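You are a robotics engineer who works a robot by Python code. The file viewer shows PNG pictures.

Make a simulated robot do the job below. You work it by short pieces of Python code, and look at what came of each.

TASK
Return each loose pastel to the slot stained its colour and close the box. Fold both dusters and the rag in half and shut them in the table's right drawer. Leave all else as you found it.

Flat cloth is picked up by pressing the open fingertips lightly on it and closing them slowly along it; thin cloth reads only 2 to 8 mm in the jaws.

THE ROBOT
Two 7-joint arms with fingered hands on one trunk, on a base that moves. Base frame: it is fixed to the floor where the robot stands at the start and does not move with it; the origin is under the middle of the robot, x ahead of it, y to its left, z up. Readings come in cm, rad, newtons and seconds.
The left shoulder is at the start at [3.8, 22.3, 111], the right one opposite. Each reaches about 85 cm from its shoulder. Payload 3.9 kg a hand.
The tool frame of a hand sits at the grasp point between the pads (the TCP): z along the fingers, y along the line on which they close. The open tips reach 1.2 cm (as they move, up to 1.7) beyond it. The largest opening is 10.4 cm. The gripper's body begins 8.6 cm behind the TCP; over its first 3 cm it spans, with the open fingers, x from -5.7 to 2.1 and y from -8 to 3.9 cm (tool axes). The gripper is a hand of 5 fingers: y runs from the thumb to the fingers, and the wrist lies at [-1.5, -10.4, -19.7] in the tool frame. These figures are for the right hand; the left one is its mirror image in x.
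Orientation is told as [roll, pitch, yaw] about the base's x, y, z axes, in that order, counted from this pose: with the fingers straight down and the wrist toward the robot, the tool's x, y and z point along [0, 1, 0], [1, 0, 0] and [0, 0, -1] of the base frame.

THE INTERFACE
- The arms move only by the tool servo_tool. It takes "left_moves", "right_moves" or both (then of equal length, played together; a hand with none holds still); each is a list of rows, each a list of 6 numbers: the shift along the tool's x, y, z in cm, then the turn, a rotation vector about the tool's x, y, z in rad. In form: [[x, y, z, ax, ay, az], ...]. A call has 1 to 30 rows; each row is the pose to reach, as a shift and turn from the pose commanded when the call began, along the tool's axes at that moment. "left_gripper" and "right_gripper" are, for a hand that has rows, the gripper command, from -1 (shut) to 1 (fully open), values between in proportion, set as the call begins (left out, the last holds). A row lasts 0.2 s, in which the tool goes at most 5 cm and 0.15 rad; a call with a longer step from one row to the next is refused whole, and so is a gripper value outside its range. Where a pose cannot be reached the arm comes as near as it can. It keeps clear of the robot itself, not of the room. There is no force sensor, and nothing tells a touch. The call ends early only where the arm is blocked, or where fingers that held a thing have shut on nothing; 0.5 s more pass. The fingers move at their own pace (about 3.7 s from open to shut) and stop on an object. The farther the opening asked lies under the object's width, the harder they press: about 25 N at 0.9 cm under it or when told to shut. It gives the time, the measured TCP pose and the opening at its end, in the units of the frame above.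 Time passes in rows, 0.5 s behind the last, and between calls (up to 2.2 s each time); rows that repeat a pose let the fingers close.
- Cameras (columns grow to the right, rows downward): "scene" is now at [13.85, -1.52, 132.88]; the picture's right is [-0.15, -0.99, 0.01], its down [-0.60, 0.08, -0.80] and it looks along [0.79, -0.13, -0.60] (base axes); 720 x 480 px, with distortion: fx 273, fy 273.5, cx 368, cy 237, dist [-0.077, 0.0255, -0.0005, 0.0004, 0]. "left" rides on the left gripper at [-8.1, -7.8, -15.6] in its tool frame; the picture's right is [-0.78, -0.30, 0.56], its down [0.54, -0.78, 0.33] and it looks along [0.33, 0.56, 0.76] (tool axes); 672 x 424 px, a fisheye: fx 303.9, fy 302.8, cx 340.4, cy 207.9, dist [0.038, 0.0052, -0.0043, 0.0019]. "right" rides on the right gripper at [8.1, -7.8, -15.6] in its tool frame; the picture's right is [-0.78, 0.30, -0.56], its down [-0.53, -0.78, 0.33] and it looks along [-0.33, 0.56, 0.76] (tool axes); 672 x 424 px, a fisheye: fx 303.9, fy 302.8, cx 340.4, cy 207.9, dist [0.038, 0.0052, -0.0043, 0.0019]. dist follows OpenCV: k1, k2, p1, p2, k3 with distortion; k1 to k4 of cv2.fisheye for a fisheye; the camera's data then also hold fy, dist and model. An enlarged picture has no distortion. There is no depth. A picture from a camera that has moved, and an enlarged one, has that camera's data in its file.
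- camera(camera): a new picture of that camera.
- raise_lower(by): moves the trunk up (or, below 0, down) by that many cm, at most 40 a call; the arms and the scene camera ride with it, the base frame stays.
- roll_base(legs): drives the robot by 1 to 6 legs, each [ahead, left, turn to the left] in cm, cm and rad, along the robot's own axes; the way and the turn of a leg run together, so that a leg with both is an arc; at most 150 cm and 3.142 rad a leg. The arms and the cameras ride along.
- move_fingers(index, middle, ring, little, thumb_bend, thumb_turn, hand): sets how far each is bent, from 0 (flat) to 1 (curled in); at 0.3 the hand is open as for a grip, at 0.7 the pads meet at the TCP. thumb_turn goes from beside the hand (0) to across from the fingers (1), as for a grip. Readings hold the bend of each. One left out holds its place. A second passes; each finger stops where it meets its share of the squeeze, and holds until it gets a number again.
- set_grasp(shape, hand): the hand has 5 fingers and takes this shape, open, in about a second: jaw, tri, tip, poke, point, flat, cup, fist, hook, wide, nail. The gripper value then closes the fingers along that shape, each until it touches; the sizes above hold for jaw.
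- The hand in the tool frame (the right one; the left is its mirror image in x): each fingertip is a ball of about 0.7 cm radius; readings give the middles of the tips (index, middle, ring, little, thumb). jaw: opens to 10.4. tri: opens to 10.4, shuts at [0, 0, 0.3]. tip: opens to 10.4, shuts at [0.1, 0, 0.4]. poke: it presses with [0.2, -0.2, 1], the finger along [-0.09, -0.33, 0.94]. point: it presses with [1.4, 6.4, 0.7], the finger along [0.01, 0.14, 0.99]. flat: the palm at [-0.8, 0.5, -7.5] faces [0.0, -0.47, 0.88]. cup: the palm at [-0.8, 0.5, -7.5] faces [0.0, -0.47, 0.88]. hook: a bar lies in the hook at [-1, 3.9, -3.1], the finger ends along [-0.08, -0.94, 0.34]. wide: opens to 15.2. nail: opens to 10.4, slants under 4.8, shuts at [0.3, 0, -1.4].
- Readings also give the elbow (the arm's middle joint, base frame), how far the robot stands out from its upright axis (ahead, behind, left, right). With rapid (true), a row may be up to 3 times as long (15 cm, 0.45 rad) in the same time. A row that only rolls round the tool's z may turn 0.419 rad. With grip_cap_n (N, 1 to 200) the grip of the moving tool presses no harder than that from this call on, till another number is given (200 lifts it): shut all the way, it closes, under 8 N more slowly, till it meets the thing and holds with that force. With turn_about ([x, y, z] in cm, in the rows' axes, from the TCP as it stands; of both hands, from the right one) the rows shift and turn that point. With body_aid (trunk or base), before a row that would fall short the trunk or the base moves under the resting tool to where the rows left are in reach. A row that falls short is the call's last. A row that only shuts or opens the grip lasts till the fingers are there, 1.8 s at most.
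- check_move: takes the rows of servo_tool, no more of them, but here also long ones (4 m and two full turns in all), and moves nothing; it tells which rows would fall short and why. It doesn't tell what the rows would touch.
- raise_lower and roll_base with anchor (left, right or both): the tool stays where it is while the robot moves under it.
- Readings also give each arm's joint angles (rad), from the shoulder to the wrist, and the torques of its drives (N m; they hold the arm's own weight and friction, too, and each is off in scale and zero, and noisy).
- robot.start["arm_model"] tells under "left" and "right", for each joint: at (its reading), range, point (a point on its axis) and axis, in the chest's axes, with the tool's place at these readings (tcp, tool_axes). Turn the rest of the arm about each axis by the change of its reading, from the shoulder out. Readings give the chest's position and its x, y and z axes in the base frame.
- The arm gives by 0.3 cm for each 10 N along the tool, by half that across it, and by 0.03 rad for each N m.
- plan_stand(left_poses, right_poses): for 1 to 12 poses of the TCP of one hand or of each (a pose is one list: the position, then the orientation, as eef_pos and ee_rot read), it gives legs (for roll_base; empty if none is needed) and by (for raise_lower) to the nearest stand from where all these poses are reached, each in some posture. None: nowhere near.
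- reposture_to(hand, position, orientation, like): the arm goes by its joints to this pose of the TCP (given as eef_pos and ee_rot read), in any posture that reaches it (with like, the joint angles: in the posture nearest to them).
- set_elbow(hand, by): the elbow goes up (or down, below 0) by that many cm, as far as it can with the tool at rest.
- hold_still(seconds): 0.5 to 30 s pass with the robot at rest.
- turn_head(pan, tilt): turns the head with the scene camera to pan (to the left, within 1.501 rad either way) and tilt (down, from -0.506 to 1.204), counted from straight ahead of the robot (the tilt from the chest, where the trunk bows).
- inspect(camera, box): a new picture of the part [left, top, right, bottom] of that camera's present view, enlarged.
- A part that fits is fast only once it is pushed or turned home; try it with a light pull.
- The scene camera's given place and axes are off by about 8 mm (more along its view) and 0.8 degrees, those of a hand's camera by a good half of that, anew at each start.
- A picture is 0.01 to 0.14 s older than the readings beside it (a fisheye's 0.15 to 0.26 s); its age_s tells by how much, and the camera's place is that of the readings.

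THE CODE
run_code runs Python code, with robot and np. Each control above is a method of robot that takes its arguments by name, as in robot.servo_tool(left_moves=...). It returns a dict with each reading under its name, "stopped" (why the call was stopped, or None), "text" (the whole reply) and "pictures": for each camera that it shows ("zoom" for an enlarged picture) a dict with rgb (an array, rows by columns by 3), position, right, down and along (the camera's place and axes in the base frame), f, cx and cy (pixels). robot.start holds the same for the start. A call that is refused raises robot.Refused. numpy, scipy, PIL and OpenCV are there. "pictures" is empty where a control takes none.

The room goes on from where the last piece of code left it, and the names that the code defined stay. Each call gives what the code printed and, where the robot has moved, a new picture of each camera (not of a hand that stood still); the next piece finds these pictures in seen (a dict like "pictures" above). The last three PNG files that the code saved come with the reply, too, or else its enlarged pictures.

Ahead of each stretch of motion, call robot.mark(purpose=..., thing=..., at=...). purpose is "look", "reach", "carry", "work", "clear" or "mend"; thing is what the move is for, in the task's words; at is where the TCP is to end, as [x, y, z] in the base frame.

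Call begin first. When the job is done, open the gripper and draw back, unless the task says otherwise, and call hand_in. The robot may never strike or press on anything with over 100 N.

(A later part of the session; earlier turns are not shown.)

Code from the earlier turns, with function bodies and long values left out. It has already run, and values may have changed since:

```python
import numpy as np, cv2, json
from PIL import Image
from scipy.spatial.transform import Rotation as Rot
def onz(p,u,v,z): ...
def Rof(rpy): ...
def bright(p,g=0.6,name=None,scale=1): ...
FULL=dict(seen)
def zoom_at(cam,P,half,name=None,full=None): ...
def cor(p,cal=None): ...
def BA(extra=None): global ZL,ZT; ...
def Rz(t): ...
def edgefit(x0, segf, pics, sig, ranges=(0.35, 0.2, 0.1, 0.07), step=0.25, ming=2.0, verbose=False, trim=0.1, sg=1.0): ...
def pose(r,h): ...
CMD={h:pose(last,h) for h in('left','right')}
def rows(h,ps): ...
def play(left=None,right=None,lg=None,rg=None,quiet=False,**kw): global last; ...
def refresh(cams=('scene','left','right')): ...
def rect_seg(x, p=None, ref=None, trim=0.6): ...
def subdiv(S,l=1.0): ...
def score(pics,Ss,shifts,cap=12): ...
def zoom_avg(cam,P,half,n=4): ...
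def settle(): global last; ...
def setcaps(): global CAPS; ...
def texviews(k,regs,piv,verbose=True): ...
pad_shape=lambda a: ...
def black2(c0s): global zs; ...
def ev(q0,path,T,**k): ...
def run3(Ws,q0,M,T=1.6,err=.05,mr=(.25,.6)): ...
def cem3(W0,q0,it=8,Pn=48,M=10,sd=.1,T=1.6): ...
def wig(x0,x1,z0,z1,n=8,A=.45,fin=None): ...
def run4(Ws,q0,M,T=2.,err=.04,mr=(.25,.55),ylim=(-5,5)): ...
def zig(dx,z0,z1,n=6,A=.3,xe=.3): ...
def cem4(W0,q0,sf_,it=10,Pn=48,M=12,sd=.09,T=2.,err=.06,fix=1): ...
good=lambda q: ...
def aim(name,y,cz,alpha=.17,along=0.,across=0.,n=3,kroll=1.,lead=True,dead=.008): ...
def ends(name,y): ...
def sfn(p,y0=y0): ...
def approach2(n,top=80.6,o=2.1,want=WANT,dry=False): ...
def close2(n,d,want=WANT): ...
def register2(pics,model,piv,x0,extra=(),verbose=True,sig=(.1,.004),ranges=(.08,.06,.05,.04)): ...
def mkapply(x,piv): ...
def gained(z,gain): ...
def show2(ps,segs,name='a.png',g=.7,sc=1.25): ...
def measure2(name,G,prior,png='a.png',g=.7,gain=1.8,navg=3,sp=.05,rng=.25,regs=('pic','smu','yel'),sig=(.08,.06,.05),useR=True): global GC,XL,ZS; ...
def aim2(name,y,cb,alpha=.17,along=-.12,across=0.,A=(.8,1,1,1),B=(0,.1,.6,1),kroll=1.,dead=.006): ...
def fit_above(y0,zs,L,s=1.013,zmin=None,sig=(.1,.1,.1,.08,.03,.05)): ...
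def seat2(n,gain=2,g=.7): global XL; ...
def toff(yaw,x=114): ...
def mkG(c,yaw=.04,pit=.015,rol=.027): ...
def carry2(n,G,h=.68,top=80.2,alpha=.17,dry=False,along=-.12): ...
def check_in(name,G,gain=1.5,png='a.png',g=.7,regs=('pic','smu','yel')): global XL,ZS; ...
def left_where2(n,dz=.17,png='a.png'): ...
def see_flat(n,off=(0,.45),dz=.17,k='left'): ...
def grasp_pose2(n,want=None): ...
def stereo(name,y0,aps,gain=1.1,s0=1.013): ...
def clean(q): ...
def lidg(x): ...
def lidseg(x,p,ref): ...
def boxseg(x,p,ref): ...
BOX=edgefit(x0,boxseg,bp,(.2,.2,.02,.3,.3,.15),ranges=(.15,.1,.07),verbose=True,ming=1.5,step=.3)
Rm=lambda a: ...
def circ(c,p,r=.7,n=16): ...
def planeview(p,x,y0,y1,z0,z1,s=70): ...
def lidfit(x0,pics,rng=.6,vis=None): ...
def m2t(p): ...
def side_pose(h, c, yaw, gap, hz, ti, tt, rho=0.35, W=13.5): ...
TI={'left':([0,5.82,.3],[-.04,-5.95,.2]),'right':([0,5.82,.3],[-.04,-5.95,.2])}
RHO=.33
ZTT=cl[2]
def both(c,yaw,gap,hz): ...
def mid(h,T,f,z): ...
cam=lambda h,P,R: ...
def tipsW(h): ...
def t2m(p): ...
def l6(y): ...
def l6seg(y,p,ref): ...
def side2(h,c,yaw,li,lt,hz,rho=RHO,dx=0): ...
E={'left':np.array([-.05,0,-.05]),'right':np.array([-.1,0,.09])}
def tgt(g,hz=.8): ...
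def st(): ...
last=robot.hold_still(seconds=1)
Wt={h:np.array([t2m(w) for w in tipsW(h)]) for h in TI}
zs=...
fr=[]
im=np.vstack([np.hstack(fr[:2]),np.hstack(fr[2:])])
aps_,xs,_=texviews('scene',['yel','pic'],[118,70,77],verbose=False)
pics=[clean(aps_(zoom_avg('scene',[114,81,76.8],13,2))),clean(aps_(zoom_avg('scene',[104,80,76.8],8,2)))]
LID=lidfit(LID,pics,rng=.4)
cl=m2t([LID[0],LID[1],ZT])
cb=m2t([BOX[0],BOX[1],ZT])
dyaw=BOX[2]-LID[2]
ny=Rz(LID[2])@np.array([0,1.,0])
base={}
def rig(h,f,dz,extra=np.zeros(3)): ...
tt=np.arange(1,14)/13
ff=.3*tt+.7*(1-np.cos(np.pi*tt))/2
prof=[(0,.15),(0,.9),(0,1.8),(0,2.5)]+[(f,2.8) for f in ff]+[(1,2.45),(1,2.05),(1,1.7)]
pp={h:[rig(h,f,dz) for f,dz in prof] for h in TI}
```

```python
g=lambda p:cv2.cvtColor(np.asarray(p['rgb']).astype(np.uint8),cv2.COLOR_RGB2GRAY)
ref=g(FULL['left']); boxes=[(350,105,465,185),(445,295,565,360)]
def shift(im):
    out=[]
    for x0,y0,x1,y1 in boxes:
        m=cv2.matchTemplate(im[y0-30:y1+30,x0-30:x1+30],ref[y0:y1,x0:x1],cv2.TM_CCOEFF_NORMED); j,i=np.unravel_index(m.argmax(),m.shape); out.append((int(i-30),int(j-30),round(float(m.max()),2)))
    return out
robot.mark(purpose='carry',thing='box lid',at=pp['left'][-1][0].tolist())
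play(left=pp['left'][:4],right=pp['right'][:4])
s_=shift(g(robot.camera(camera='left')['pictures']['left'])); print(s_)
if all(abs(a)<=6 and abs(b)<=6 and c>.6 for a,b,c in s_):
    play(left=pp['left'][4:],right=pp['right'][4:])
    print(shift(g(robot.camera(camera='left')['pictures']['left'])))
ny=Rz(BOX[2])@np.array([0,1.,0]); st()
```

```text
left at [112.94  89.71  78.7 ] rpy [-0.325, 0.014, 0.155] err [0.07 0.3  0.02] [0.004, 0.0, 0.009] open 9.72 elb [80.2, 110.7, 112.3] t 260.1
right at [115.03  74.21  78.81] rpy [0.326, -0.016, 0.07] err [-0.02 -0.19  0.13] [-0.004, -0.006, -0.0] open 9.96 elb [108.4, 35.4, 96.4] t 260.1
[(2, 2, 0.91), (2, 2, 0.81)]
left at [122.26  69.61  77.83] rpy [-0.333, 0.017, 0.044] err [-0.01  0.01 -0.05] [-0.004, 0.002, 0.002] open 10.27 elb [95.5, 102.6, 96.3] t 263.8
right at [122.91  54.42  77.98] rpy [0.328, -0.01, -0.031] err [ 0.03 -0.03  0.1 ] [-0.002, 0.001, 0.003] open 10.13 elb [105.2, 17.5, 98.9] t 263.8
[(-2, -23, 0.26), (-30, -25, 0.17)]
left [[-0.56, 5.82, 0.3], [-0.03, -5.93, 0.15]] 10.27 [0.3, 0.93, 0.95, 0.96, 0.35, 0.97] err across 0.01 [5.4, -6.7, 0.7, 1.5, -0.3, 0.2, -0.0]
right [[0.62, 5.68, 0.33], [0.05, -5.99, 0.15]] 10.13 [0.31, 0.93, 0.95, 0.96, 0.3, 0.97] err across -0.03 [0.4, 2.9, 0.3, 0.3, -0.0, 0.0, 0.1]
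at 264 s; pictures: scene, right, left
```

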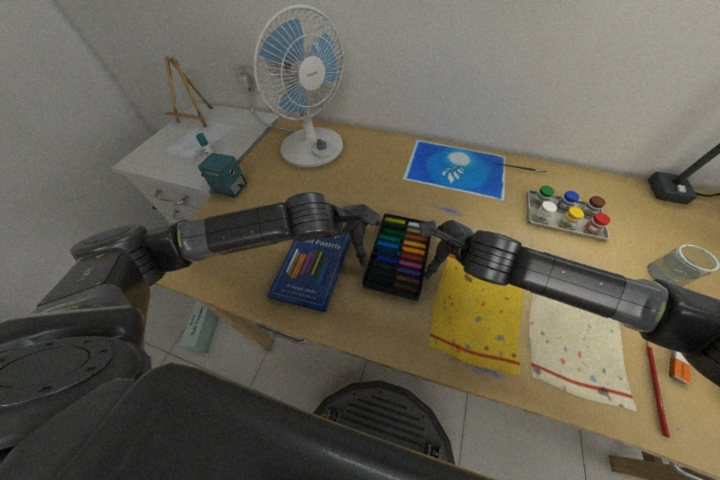

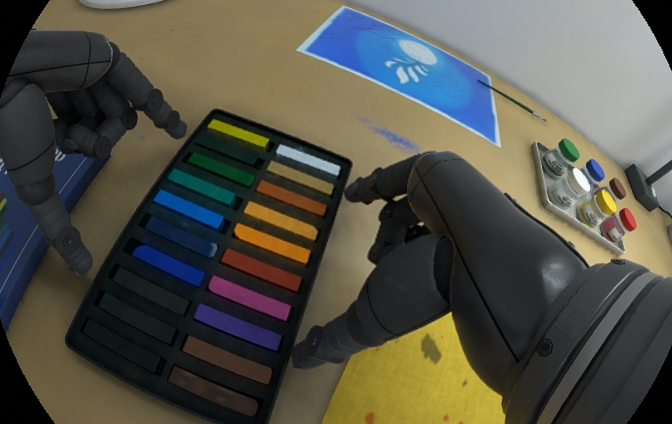

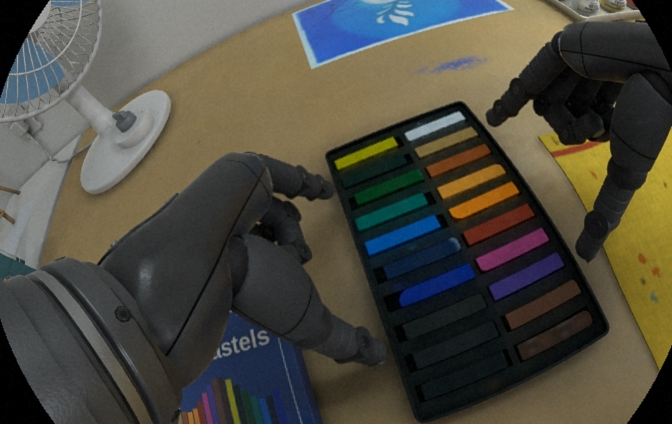

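```python
refresh()
aps_,xs,_=texviews('scene',['yel','pic'],[118,70,77],verbose=False)
pics=[clean(aps_(zoom_avg('scene',[114,81,76.8],13,2))),clean(aps_(zoom_avg('scene',[104,80,76.8],8,2)))]
LIDp=LID.copy(); LID=lidfit(LID+[.2,-.3,0,0,0,0],pics,rng=1.0); print(LIDp.round(3).tolist(),LID.round(3).tolist())
bp=[clean(aps_(zoom_avg('scene',(122,61.8,77),12,3)))]
B2=edgefit(BOX,boxseg,bp,(.2,.2,.02,.002,.002,.002),ranges=(.2,.1,.07),verbose=True,ming=1.5,step=.3); print(B2.round(3).tolist(),BOX.round(3).tolist())
show2([gained(pics[0],1.6),gained(bp[0],1.6)],lambda p:lidseg(LID,p,LID)+boxseg(B2,p,B2),sc=1.15)
print(last['left_joint angles'],last['right_joint angles'])
print(robot.start['arm_model']['left'])
```

```text
n [201, 115] med [0.005, 0.007]
[113.53, 81.306, 0.114, 21.228, 13.291, 1.441] [114.175, 80.72, 0.041, 21.229, 13.288, 1.439]
  n [198] med [0.003]
[121.977, 61.812, 0.01, 20.608, 12.703, 2.026] [121.973, 61.824, 0.01, 20.608, 12.703, 2.026]
[0.871, 0.915, -1.126, 2.084, 0.581, -1.079, 1.34] [1.236, 0.553, -1.564, 1.958, 0.48, -1.18, 1.705]
{'at': [0.76637, 0.48084, -0.45396, 1.78757, 0.44017, -1.58406, 0.49969], 'range': [[-1.15192, 2.96706], [-0.40143, 2.56563], [-2.56563, 2.56563], [0.03491, 2.51327], [-2.86234, 2.86234], [-2.00713, 2.00713], [-3.00197, 3.00197]], 'point': [[3.85, 15.38, 0.05], [3.85, 22.33, 0.05], [9.9, 26.88, -6.22], [25.6, 36.7, -19.9], [33.3, 32.8, -15.09], [46.39, 22.95, -2.66], [50.11, 22.95, -6.71]], 'axis': [[0.0, -1.0, 0.0002], [0.7194, 0.0002, 0.6945], [-0.6158, -0.4624, 0.638], [-0.0268, -0.797, -0.6034], [-0.6366, 0.479, -0.6044], [-0.3527, -0.8778, -0.3242], [-0.6774, 0.0004, 0.7356]], 'slides': [False, False, False, False, False, False, False], 'tcp': [58.72, 21.44, -21.26], 'tool_axes': [[0.0003, 1.0, -0.0003], [0.9952, -0.0002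, 0.0983], [0.0983, -0.0004, -0.9952]]}
at 264 s; pictures: a.png
```

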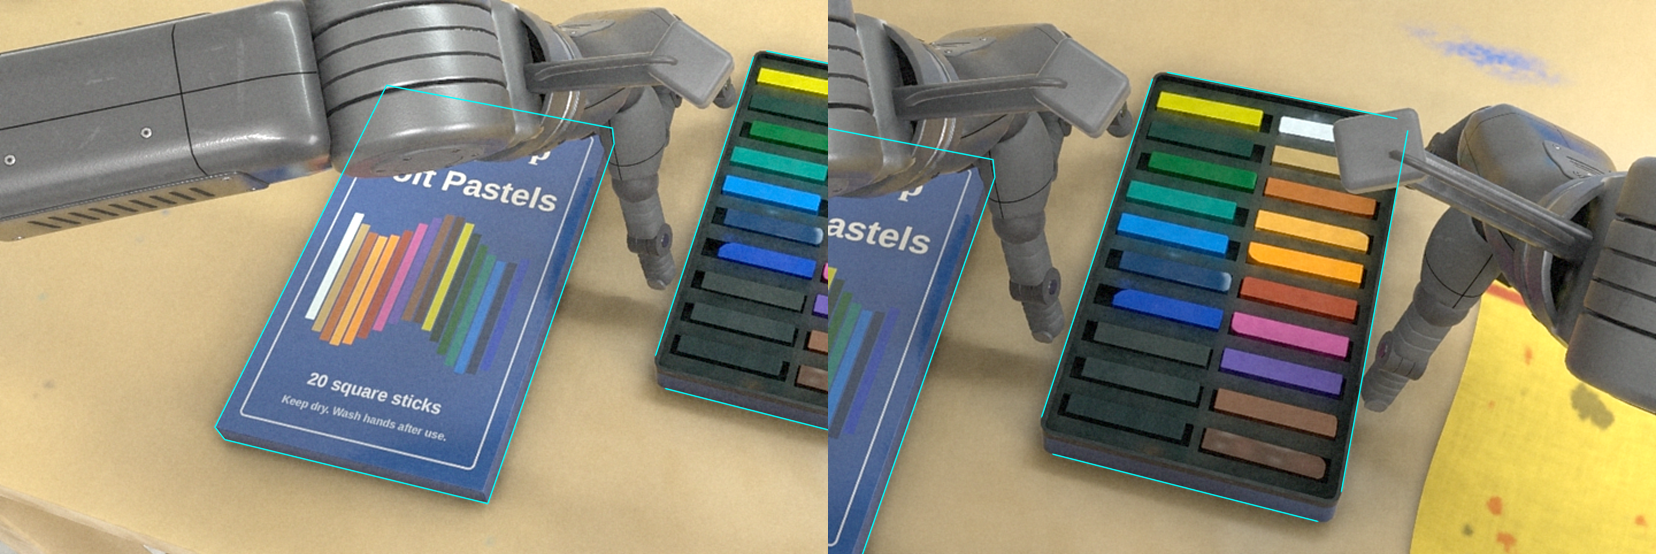

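```python
BOX=B2
B0=np.array(last['robot x, y, heading']); print(B0)
cl=m2t([LID[0],LID[1],ZT]); cb=m2t([BOX[0],BOX[1],ZT])
ny=Rz(BOX[2])@np.array([0,1.,0]); HOME={h:CMD[h] for h in TI}
robot.mark(purpose='mend',thing='box lid',at=(CMD['left'][0]+cl-cb+[0,1,-1.7]).tolist())
play(left=[(HOME['left'][0]+ny*s+[0,0,d],HOME['left'][1]) for s,d in((.5,.7),(1.0,1.3))],right=[(HOME['right'][0]-ny*s+[0,0,d],HOME['right'][1]) for s,d in((.5,.7),(1.0,1.3))])
def bT(b): return Rz(b[2]),np.array([b[0],b[1],0.])
def roll(legs,**kw):
    global last
    b0=np.array(last['robot x, y, heading']); old={h:pose(last,h) for h in TI}
    last=robot.roll_base(legs=legs,**kw); b1=np.array(last['robot x, y, heading']); R0,t0_=bT(b0); R1,t1=bT(b1); Q=R1@R0.T
    for h in TI:
        P,R=CMD[h]; CMD[h]=(Q@(P-t0_)+t1,Q@R); Pm,Rm=pose(last,h); print(h,Pm,'err',Pm-CMD[h][0])
    print('base',b1,'t',last['time'],last['stopped']); return last
dl=Rz(B0[2]).T@(cl-cb-[.3,0,0]); print(dl)
roll([[float(dl[0]),float(dl[1]),0.]])
print(last['text'][-400:])
```

```text
[75.49 55.09 -0.01]
left at [122.25  70.64  79.22] rpy [-0.333, 0.016, 0.044] err [-0.01  0.04  0.04] [-0.004, 0.001, 0.002] open 10.27 elb [95.1, 103.4, 97.3] t 264.7
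right at [122.83  53.38  79.35] rpy [0.328, -0.01, -0.031] err [-0.06 -0.07  0.17] [-0.002, 0.001, 0.003] open 10.13 elb [105.1, 16.5, 100.1] t 264.7
[-8.48 19.15  0.  ]
left [113.96  90.07  79.2 ] err [-0.24 -0.52  0.02]
right [114.63  72.86  79.34] err [-0.3  -0.58  0.16]
base [67.52 74.8  -0.01] t 266.8 None
8, -1.182, 1.703]
right_joint torques: [19.59, 0.83, 8.38, 1.87, -0.58, 0.43, -0.16]
right_elbow: [97.0, 35.8, 100.1]
trunk travel left (down, up): [-22.8, 16.3]
robot x, y, heading: [67.52, 74.8, -0.006]
stands out: [54.0, 40.0, 55.0, 45.0]
chest position: [67.27, 75.02, 111.27]
chest axes: [[0.9952, -0.0082, -0.0971], [0.0081, 1.0, -0.0014], [0.0971, 0.0006, 0.9953]]
head pan, tilt: [0.3, 0.848]
at 267 s; pictures: scene, right, left
```

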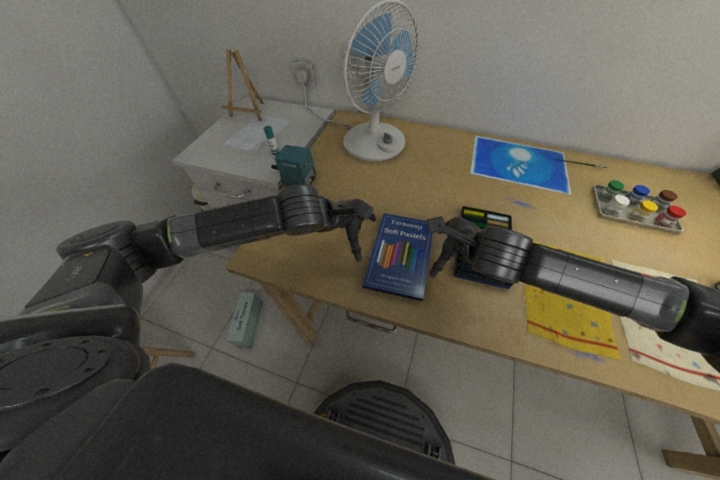

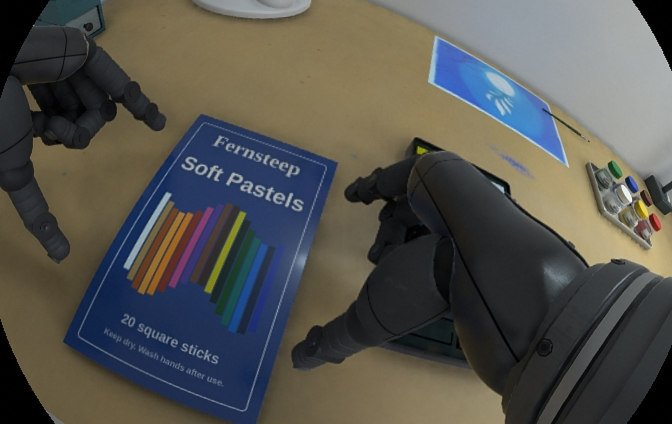

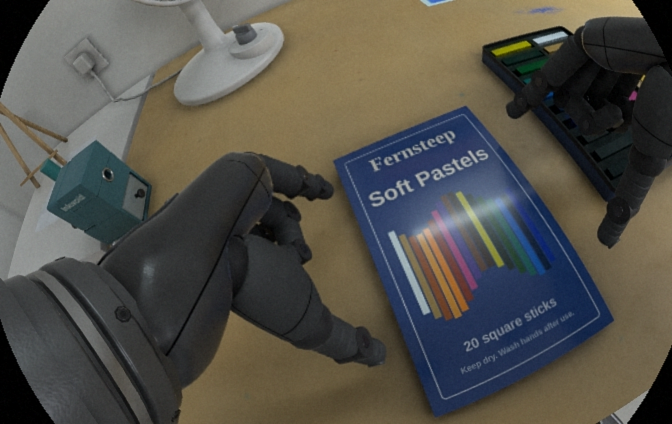

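```python
for h,e,rv in(('left',[-.01,.04,.04],[-.004,.001,.002]),('right',[-.06,-.07,.17],[-.002,.001,.003])):
    P,R=pose(last,h); CMD[h]=(P-np.array(e),Rot.from_rotvec(-np.array(rv)).as_matrix()@R)
CH0=(np.array([75.46,55.72,0]),-.0112)
def chestT():
    c=np.array(last['chest position']); a=np.array(last['chest axes']); Q=Rz(np.arctan2(a[0][1],a[0][0])-CH0[1]); return Q,np.array([c[0],c[1],0])-Q@CH0[0]
def virt(p):
    Q,t=chestT(); q=clean(cor(p)); q['position']=Q.T@(q['position']-t)
    for k in('right','down','along'): q[k]=Q.T@q[k]
    return q
def v2t(p): Q,t=chestT(); return Q@m2t(p)+t
def t2v(p): Q,t=chestT(); return t2m(Q.T@(np.array(p)-t))
Q,t=chestT(); dth=np.arctan2(Q[1,0],Q[0,0]); print(dth,t)
refresh(); lv=t2v(cl); x0=np.r_[lv[:2],LID[2]-dth,LID[3:]]
pics=[virt(zoom_avg('scene',[cl[0],cl[1],76.8],13,3)),virt(zoom_avg('scene',[cl[0]-10,cl[1],76.8],8,2))]
LV=lidfit(x0,pics,rng=.9); print(x0.round(3).tolist(),LV.round(3).tolist())
cl=v2t([LV[0],LV[1],ZT]); yawl=LV[2]+dth; print('lid told',cl,yawl)
Wt={h:np.array([t2v(w) for w in tipsW(h)]) for h in TI}
for h in TI: print(h,((Wt[h]-[LV[0],LV[1],ZT])@Rz(LV[2]))[[0,4]].round(2).tolist(),last[h+'_fingertips'][::4],last[h+'_bend'])
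show2([gained(pics[0],1.6)],lambda p:sum([circ(w,p) for h in TI for w in Wt[h][[0,4]]],[])+lidseg(LV,p,LV),sc=1.8)
```

```text
0.0029606366146882283 [-8.02 19.08  0.  ]
  n [230, 121] med [0.006, 0.005]
[122.23, 61.625, 0.038, 21.229, 13.288, 1.439] [122.255, 61.607, 0.038, 21.226, 13.288, 1.437]
lid told [114.16  81.17  75.28] 0.04123567693379629
left [[5.88, 8.16, 3.73], [-5.66, 8.63, 3.88]] [[-0.56, 5.82, 0.3], [-0.03, -5.93, 0.15]] [0.3, 0.93, 0.95, 0.96, 0.35, 0.97]
right [[5.73, -7.9, 4.01], [-5.73, -7.67, 3.87]] [[0.62, 5.68, 0.33], [0.05, -5.99, 0.15]] [0.31, 0.93, 0.95, 0.96, 0.3, 0.97]
at 267 s; pictures: a.png
```

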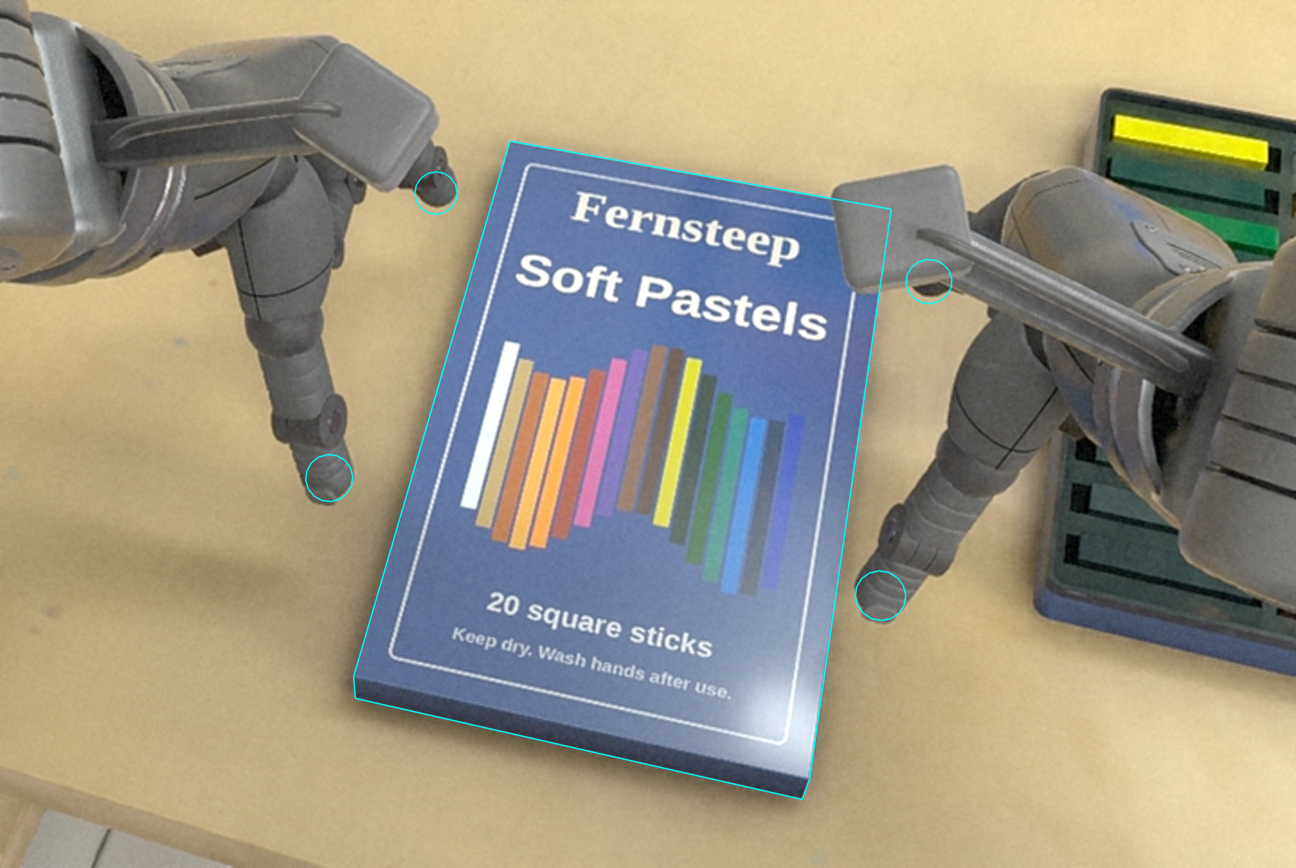

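```python
NT={'left':([-.62,5.8,.31],[0,-5.95,.17]),'right':([.62,5.8,.31],[0,-5.97,.17])}
def side3(h,c,yaw,li,lt,hz,rho=RHO,dx=0):
    s=1 if h=='left' else -1; ti,tt=map(np.array,NT[h]); R=Rof([-s*rho,0,0]); D=np.linalg.norm(ti-tt)
    w=np.array([np.sqrt(D*D-(li-lt)**2),s*(li-lt),0])/D; u=R@(ti-tt)/D; ax=np.cross(u,w); R=Rot.from_rotvec(ax/np.linalg.norm(ax)*np.arcsin(np.linalg.norm(ax))).as_matrix()@R
    R=Rz(yaw)@R; m=np.array([c[0],c[1],ZTT+hz])+Rz(yaw)@np.array([dx,s*(li+lt)/2,0]); return m-R@((ti+tt)/2)-E[h],R
E={'left':np.array([-.02,0,-.04]),'right':np.array([-.05,0,.1])}
LI,LT=7.04,7.25; YG=.014; ny=Rz(YG)@np.array([0,1.,0])
tg=lambda g,hz,yw=YG:{h:side3(h,cl,yw,LI+g,LT+g,hz) for h in TI}
sq=[tg(1.1,3.0,.022),tg(1.05,1.8,.028),tg(.95,.95,.03),tg(.6,.8,.025),tg(.25,.8),tg(0,.8)]
robot.mark(purpose='reach',thing='box lid',at=sq[-1]['left'][0].tolist())
play(left=[q['left'] for q in sq],right=[q['right'] for q in sq]); st()
ref=g(robot.camera(camera='left')['pictures']['left'])
robot.mark(purpose='carry',thing='box lid',at=[122.2,69.6,77.0])
up=[tg(0,.8+d) for d in(.4,1.2,2.1,2.8)]
play(left=[q['left'] for q in up],right=[q['right'] for q in up]); st()
print(shift(g(robot.camera(camera='left')['pictures']['left'])))
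z=robot.inspect(camera='scene',box=[330,190,470,320])['pictures']['zoom']; z['cam']='scene'; zv=virt(z)
y6=np.array([LV[0],LV[1],ZT+.72+2.8,YG-dth,0,0]); show2([gained(zv,1.6)],lambda p:l6seg(y6,p,y6),sc=1.5)
```

```text
left at [114.22  88.78  76.32] rpy [-0.33, 0.004, 0.051] err [0.08 0.09 0.08] [-0.0, -0.002, 0.001] open 10.23 elb [86.9, 121.5, 95.3] t 268.4
right at [114.34  73.4   76.2 ] rpy [0.325, 0.007, -0.016] err [-0.05 -0.25  0.1 ] [-0.005, 0.001, 0.006] open 10.23 elb [96.7, 36.6, 98.3] t 268.4
left [[-0.54, 5.88, 0.28], [0.11, -5.95, 0.04]] 10.23 [0.3, 0.93, 0.95, 0.96, 0.35, 0.98] err across 0.09 [6.1, -7.9, 0.5, 2.8, -0.0, 0.7, -0.0]
right [[0.59, 5.83, 0.34], [-0.02, -5.93, 0.23]] 10.23 [0.3, 0.93, 0.95, 0.96, 0.33, 0.98] err across -0.25 [0.5, 1.7, 0.9, 0.6, 0.1, 0.7, 0.1]
left at [114.19  88.75  79.08] rpy [-0.33, 0.003, 0.052] err [0.05 0.06 0.04] [-0.0, -0.003, 0.002] open 10.47 elb [87.4, 121.7, 96.3] t 269.8
right at [114.4   73.44  79.02] rpy [0.325, 0.007, -0.017] err [ 0.01 -0.21  0.12] [-0.005, 0.001, 0.005] open 9.38 elb [97.2, 36.4, 99.9] t 269.8
left [[-0.44, 5.96, 0.22], [0.22, -6.05, 0.15]] 10.47 [0.29, 0.93, 0.95, 0.96, 0.37, 1.0] err across 0.06 [6.3, -8.3, 0.8, 2.6, 0.1, 0.9, -0.0]
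right [[0.46, 5.65, 0.29], [-0.05, -5.23, 0.43]] 9.38 [0.32, 0.93, 0.95, 0.96, 0.33, 0.98] err across -0.21 [1.1, 1.5, 1.0, 0.6, 0.1, 1.1, 0.0]
[(-3, -2, 0.97), (-3, -4, 0.91)]
at 270 s; pictures: scene, right, left, a.png
```

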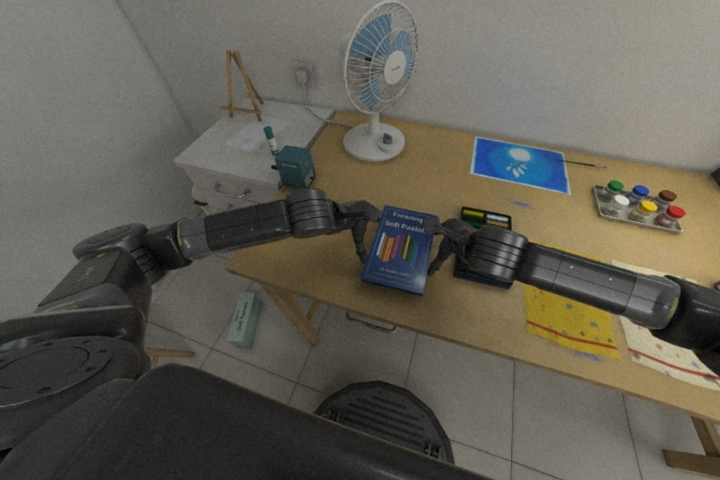

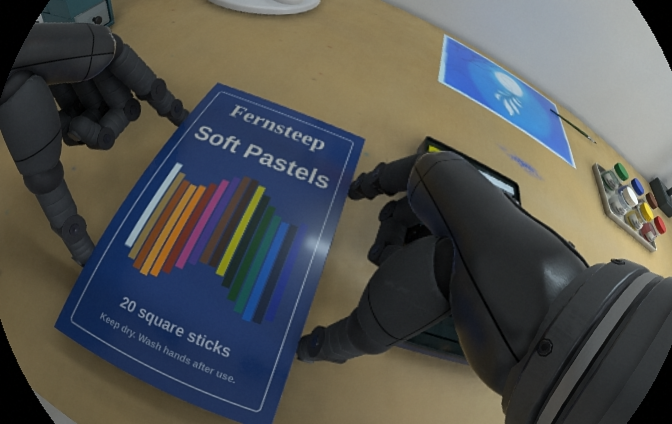

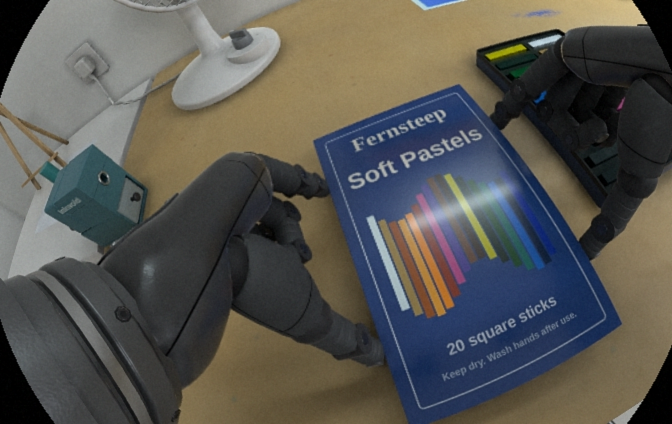

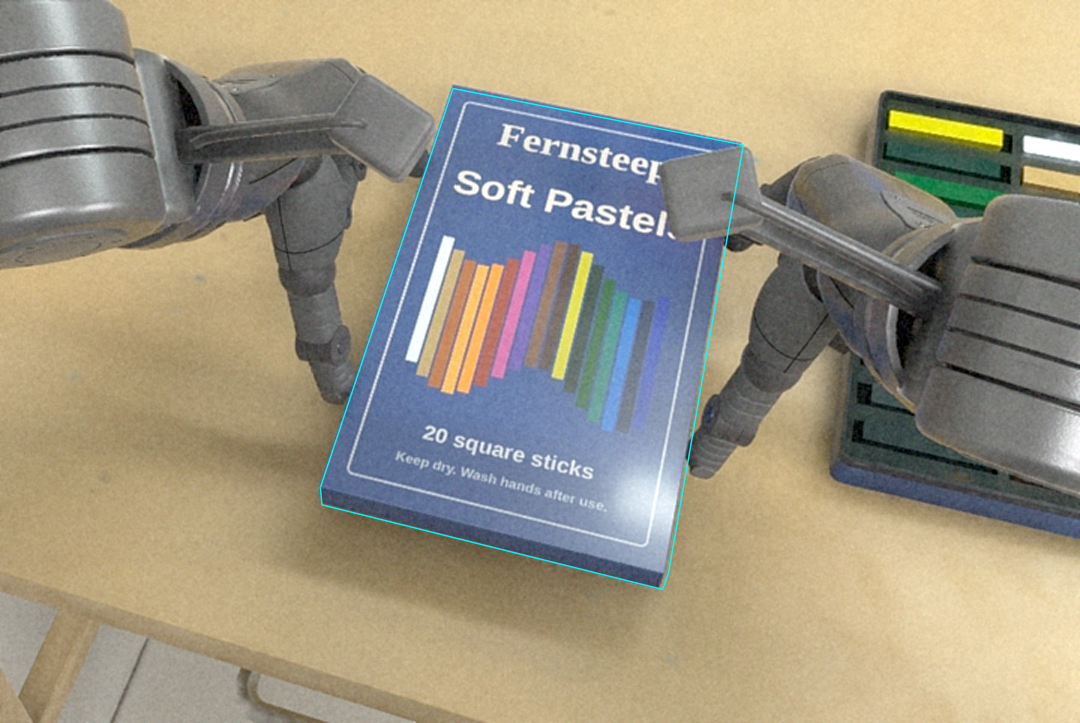

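```python
def roll(legs,**kw):
    global last
    old={h:pose(last,h) for h in TI}; Q0,t0_=chestT(); last=robot.roll_base(legs=legs,**kw); Q1,t1=chestT(); Q=Q1@Q0.T
    if not kw.get('anchor'):
        m0=(old['left'][0]+old['right'][0])/2; m1=(pose(last,'left')[0]+pose(last,'right')[0])/2; m1[2]=m0[2]
        for h in TI:
            P,R=CMD[h]; CMD[h]=(Q@(P-m0)+m1,Q@R); Pm,Rm=pose(last,h); print(h,Pm,'err',Pm-CMD[h][0])
    print('base',last['robot x, y, heading'],'chest',last['chest position'],'t',last['time'],last['stopped']); return last
def fitl6(y0,pics,rng=.5):
    y0=np.array(y0,float); g_=np.arange(-rng,rng+.001,.08); sh=np.array([[i,j,0] for i in g_ for j in g_])
    sc=score(pics,[subdiv(np.array(l6seg(y0,p,y0)),.7) for p in pics],sh,cap=5); y0[:3]+=sh[sc.argmax()]
    return edgefit(y0,l6seg,pics,(.3,.3,.15,.03,.015,.015),ranges=(.25,.15,.08),verbose=True,ming=1.5,step=.3)
Q,t=chestT(); dl=(Rz(CH0[1])@Q).T@(cb-cl); print(dl)
roll([[float(dl[0]),float(dl[1]),0.]])
print(shift(g(robot.camera(camera='left')['pictures']['left'])))
z=robot.inspect(camera='scene',box=[330,190,470,320])['pictures']['zoom']; z['cam']='scene'; zm=clean(cor(z))
y6=np.array([BOX[0],BOX[1],ZT+.72+2.8,YG,0,0]); show2([gained(zm,1.6)],lambda p:l6seg(y6,p,y6)+boxseg(BOX,p,BOX),sc=1.5); st()
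```

```text
[  8.08 -19.16   0.  ]
left [122.06  69.5   79.1 ] err [0.05 0.11 0.06]
right [122.32  54.08  79.06] err [ 0.02 -0.27  0.16]
base [75.51, 55.48, -0.003] chest [75.18, 55.57, 111.35] t 272.1 None
[(-6, -5, 0.75), (-4, -9, 0.59)]
left [[-0.43, 6.15, 0.15], [-0.02, -5.94, 0.24]] 10.68 [0.27, 0.93, 0.95, 0.96, 0.33, 0.98] err across 0.11 [5.8, -8.7, 0.5, 2.9, 0.0, 1.0, -0.1]
right [[1.02, 6.12, 0.21], [-0.22, -6.97, -0.33]] 11.66 [0.28, 0.93, 0.95, 0.96, 0.2, 0.98] err across -0.27 [-0.0, 0.5, 1.0, 1.0, 0.0, 1.2, -0.0]
at 272 s; pictures: scene, right, left, a.png
```

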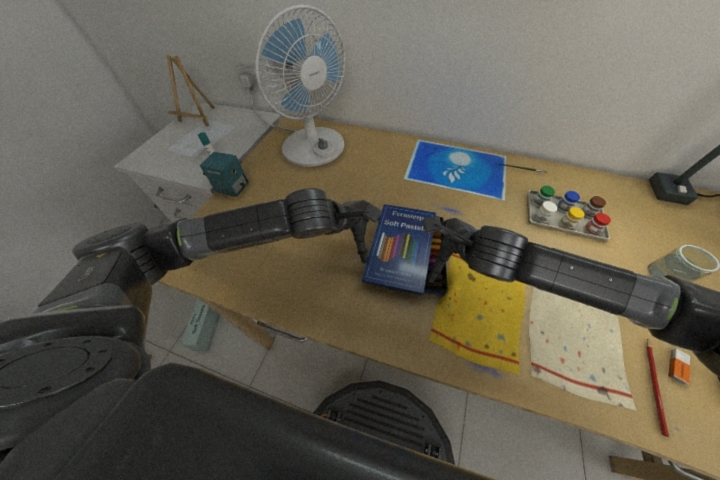

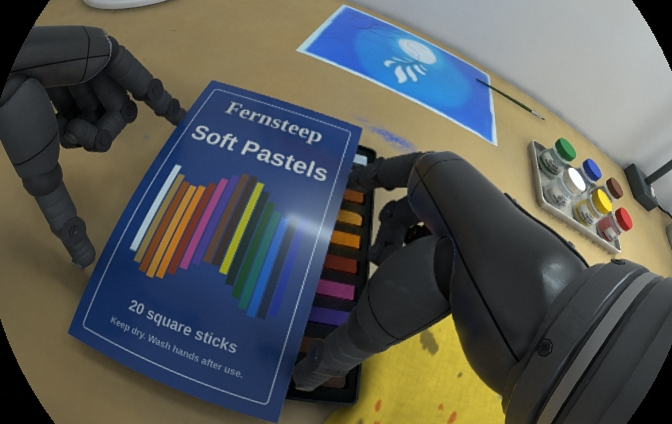

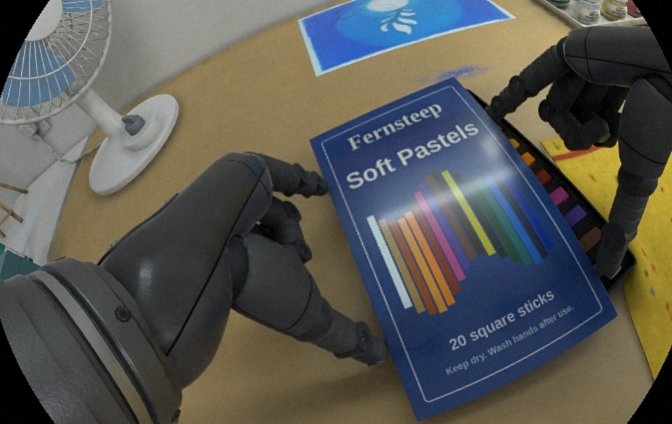

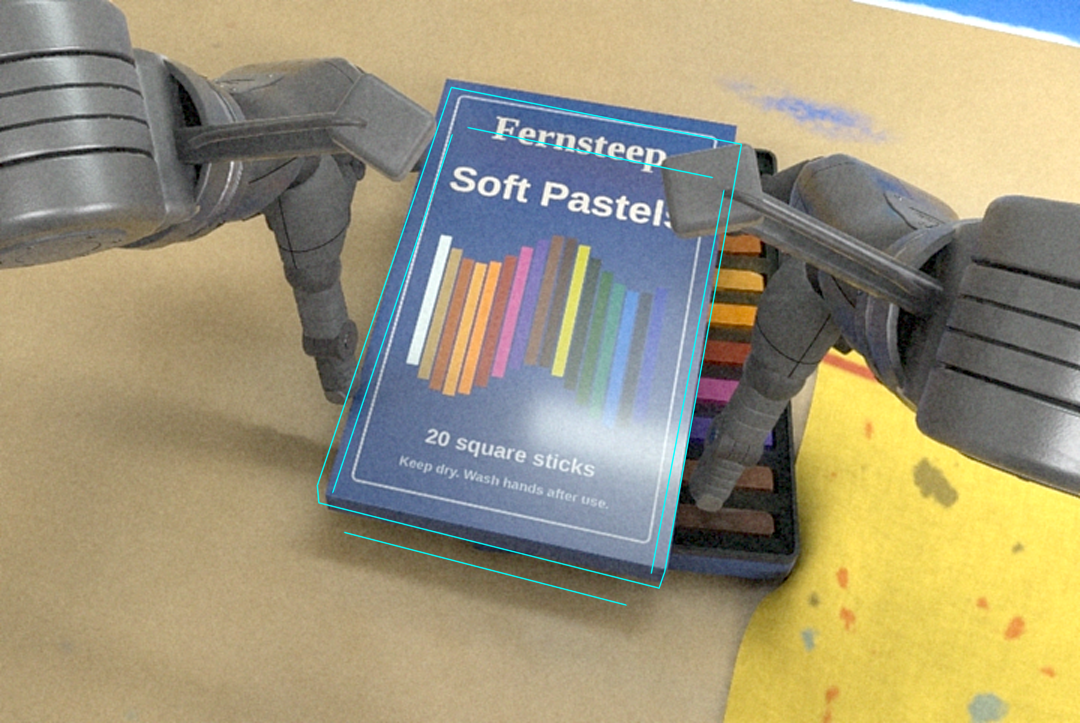

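```python
refresh()
aps_,xs,_=texviews('scene',['pic','whi'],[120,60,77])
pics=[clean(aps_(zoom_avg('scene',[122,60,77.5],13,3))),clean(aps_(zoom_avg('scene',[112,58,77],8,3)))]
apl,xl,_=texviews('left',['pic','smu'],[120,60,77]); apr,xr,_=texviews('right',['pic','smu'],[120,60,77])
Image.fromarray(cv2.resize(bright(gained(pics[1],1.8),.7),None,fx=2,fy=2,interpolation=cv2.INTER_CUBIC)).save('a.png')
zr=[gained(clean(apr(zoom_avg('right',c,hf,3))),2.2) for c,hf in(((113,53,77.5),4.5),((130,53,78),4))]
zl=[gained(clean(apl(zoom_avg('left',c,hf,3))),2.2) for c,hf in(((114,53,77.5),5),((115,68,78),3.5))]
show2(zr,[],'b.png',sc=1.2); show2(zl,[],'c.png',sc=1.2)
```

```text
pic 29 [-0.    0.02]; whi 32 [-0.02  0.01]; texreg [-0.02  0.03  0.05] [0.0004, 0.0007, -0.0002] med 0.007
pic 27 [-0.04  0.01]; smu 5 [-0.09 -0.01]; texreg [-0.2   0.06  0.1 ] [-0.0003, 0.0006, 0.0003] med 0.011
pic 31 [0.18 0.17]; smu 3 [0.13 0.18]; texreg [0.12 0.19 0.  ] [-0.0004, -0.0008, -0.0004] med 0.008
at 272 s; pictures: a.png, b.png, c.png
```

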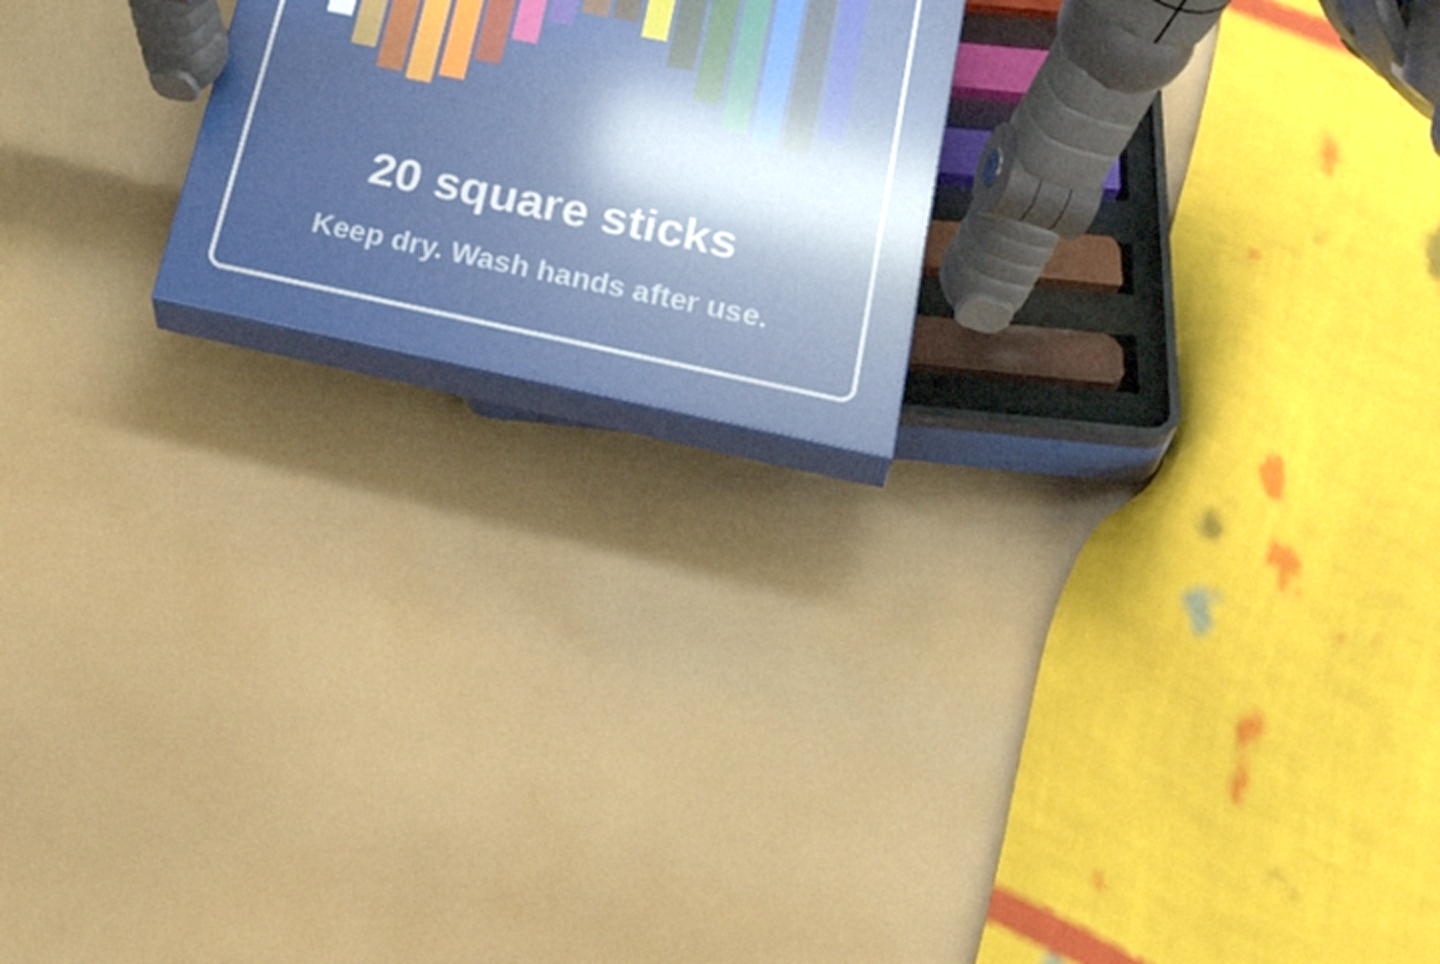

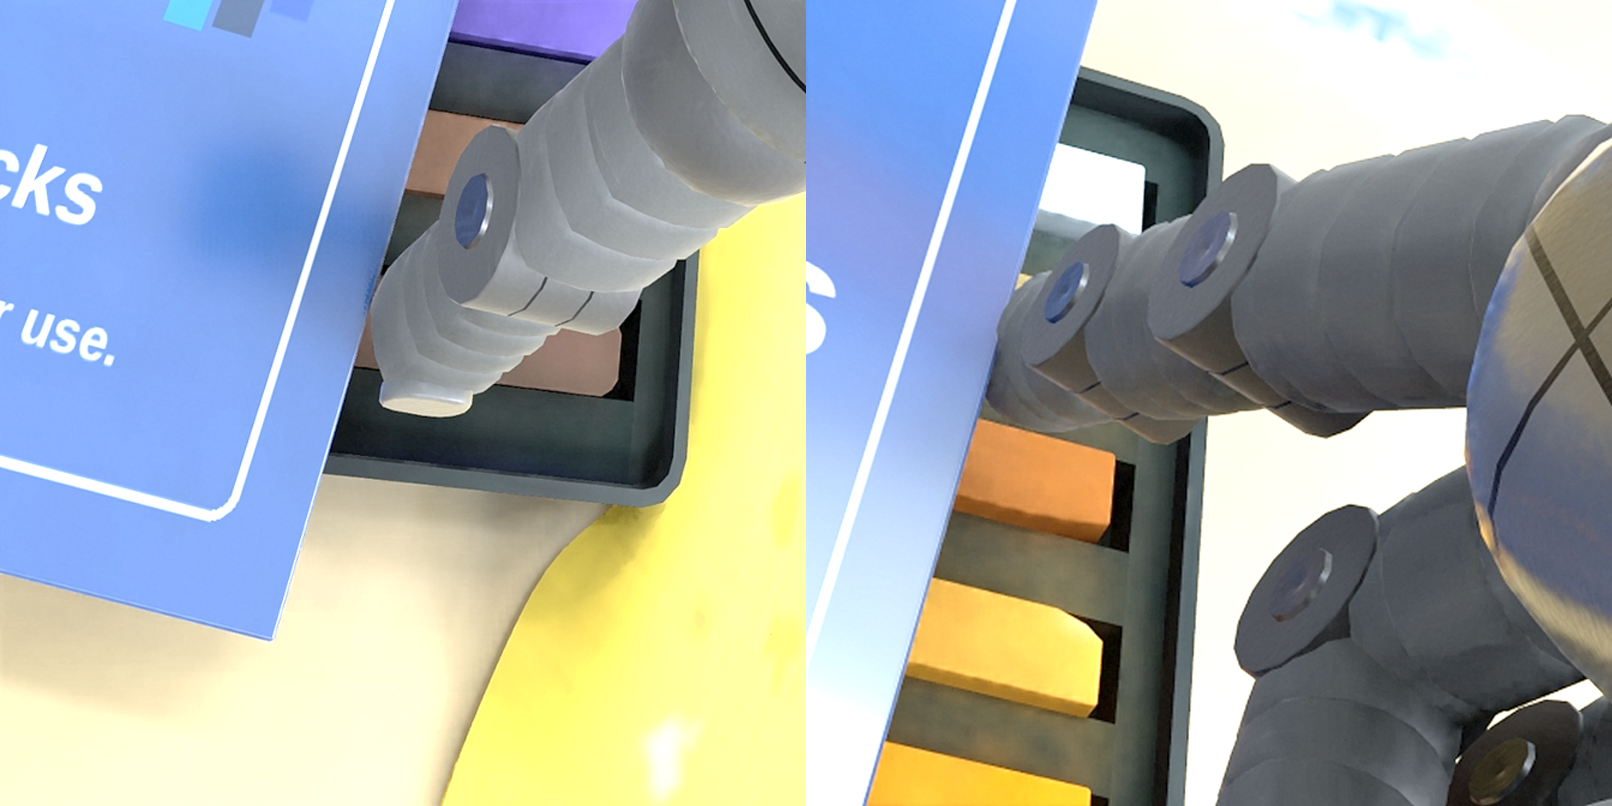

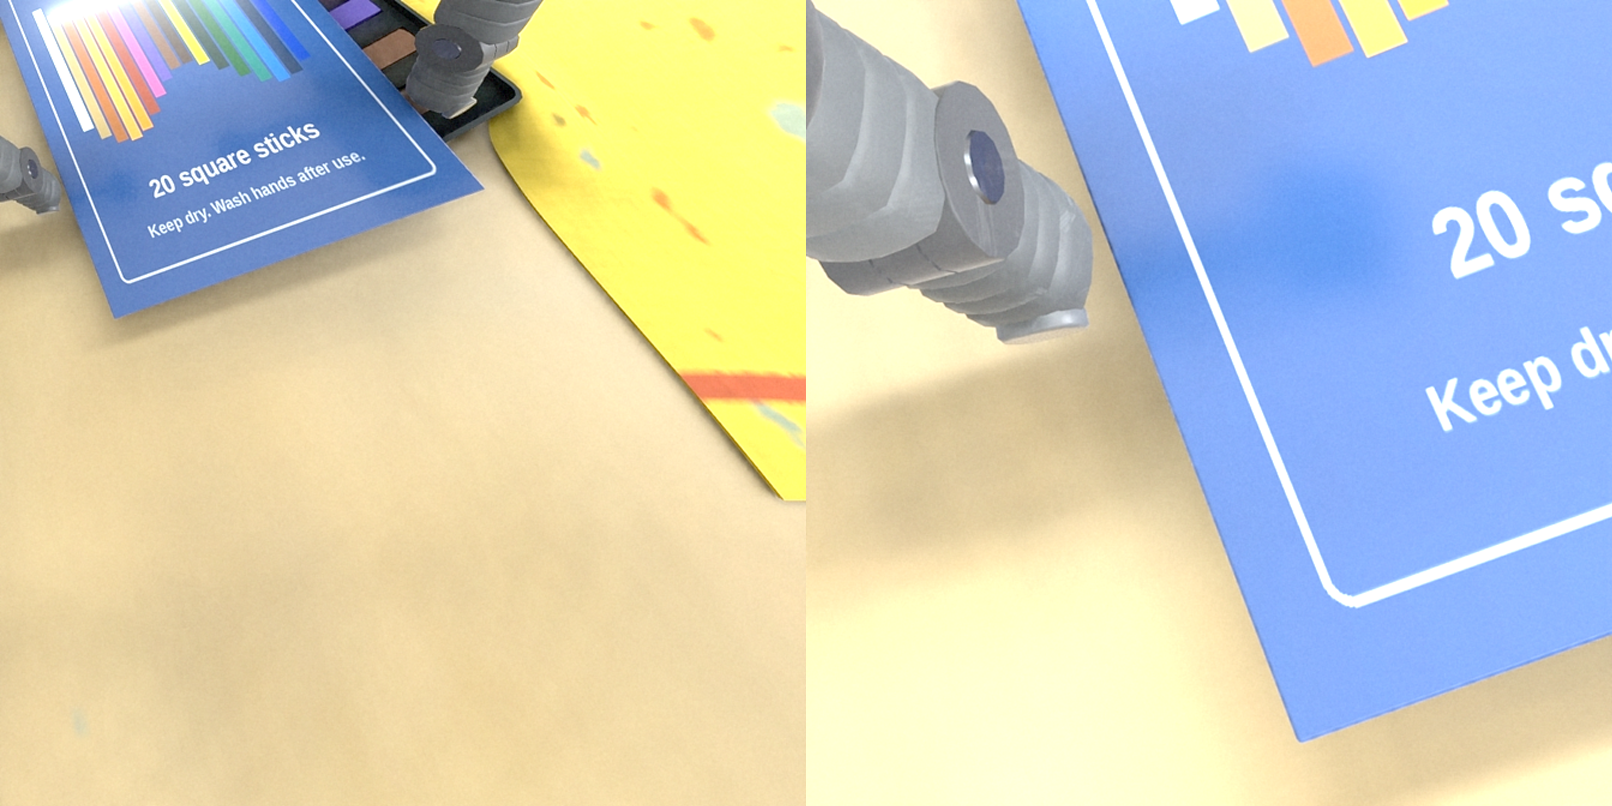

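```python
def rimseg(x,sel=None,z=2.026):
    return rect_seg([x[0],x[1],ZT+z,x[2],x[3],x[4]],trim=.6)
ps=clean(aps_(zoom_avg('scene',[122,58,77.5],13,3)))
# box corners from the right camera
a=onz(zr[0],682/1.2,500/1.2,ZT+2.026); b=onz(zr[1],(1226-806)/1.2,108/1.2,ZT+2.026); print(a,b,np.linalg.norm(b-a))
u=(b-a)/np.linalg.norm(b-a); yw=np.arctan2(u[1],u[0]); c=(a+b)/2+Rz(yw)@np.array([0,6.35,0]); B3=np.r_[c[:2],yw,BOX[3:]]; print(B3)
def loc2(x,pts): return [(np.array([x[0],x[1],ZT])+Rz(x[2])@np.array(p),np.array([x[0],x[1],ZT])+Rz(x[2])@np.array(q)) for p,q in pts]
Lh,Wh,Hh=BOX[3]/2,BOX[4]/2,2.026
vis={id(zr[0]):[((-Lh,-5.7,Hh),(-Lh,-2,Hh)),((-9.7,-Wh,Hh),(-7.5,-Wh,Hh))],id(zr[1]):[((Lh,-5.7,Hh),(Lh,-4.6,Hh)),((9.7,-Wh,Hh),(8.8,-Wh,Hh)),((5.5,-Wh,Hh),(3.5,-Wh,Hh))],id(pics[1]):[((-Lh,-5.6,0),(-Lh,-1.8,0)),((-Lh,5.6,0),(-Lh,4.9,0)),((-9.5,-Wh,Hh),(-5,-Wh,Hh))]}
sg=lambda x,p,ref:loc2(x,vis[id(p)])
B3=edgefit(B3,sg,[zr[0],zr[1],pics[1]],(.3,.3,.03,.001,.001,.001),ranges=(.2,.1,.06),verbose=True,ming=1.5,step=.15); print(B3.round(3).tolist())
y6=np.array([122.1,61.9,ZT+.72+2.7,.05,-.09,0]); best=None
for pt in(-.06,-.09,-.12):
    y0=y6.copy(); y0[4]=pt; yy=edgefit(y0,l6seg,[pics[0],pics[1]],(.4,.4,.4,.05,.05,.05),ranges=(.4,.25,.15,.08),verbose=True,ming=1.5,step=.3); print(yy.round(3).tolist())
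L6=yy
show2([gained(ps,1.7)],lambda p:l6seg(L6,p,L6)+boxseg(B3,p,B3),sc=2)
Wt={h:np.array([t2m(w) for w in tipsW(h)]) for h in TI}
for h in TI: print(h,((Wt[h]-L6[:3])@l6(L6)[1])[[0,4]].round(2).tolist())
```

```text
[114.52  50.01  77.39] [134.76  53.58  77.39] 20.54641792037843
[123.54  58.05   0.17  20.61  12.7    2.03]
  n [38, 23, 55] med [0.05, 0.002, 0.006]
[123.503, 58.022, 0.176, 20.608, 12.703, 2.026]
  n [216, 94] med [0.004, 0.005]
[122.521, 61.855, 78.38, 0.036, -0.077, -0.025]
  n [216, 94] med [0.004, 0.005]
[122.521, 61.855, 78.38, 0.036, -0.077, -0.025]
  n [216, 94] med [0.004, 0.005]
[122.521, 61.855, 78.38, 0.036, -0.077, -0.025]
left [[5.78, 7.08, 0.52], [-6.07, 7.14, 1.26]]
right [[5.52, -7.13, 0.24], [-7.33, -7.66, 1.45]]
at 272 s; pictures: a.png
```

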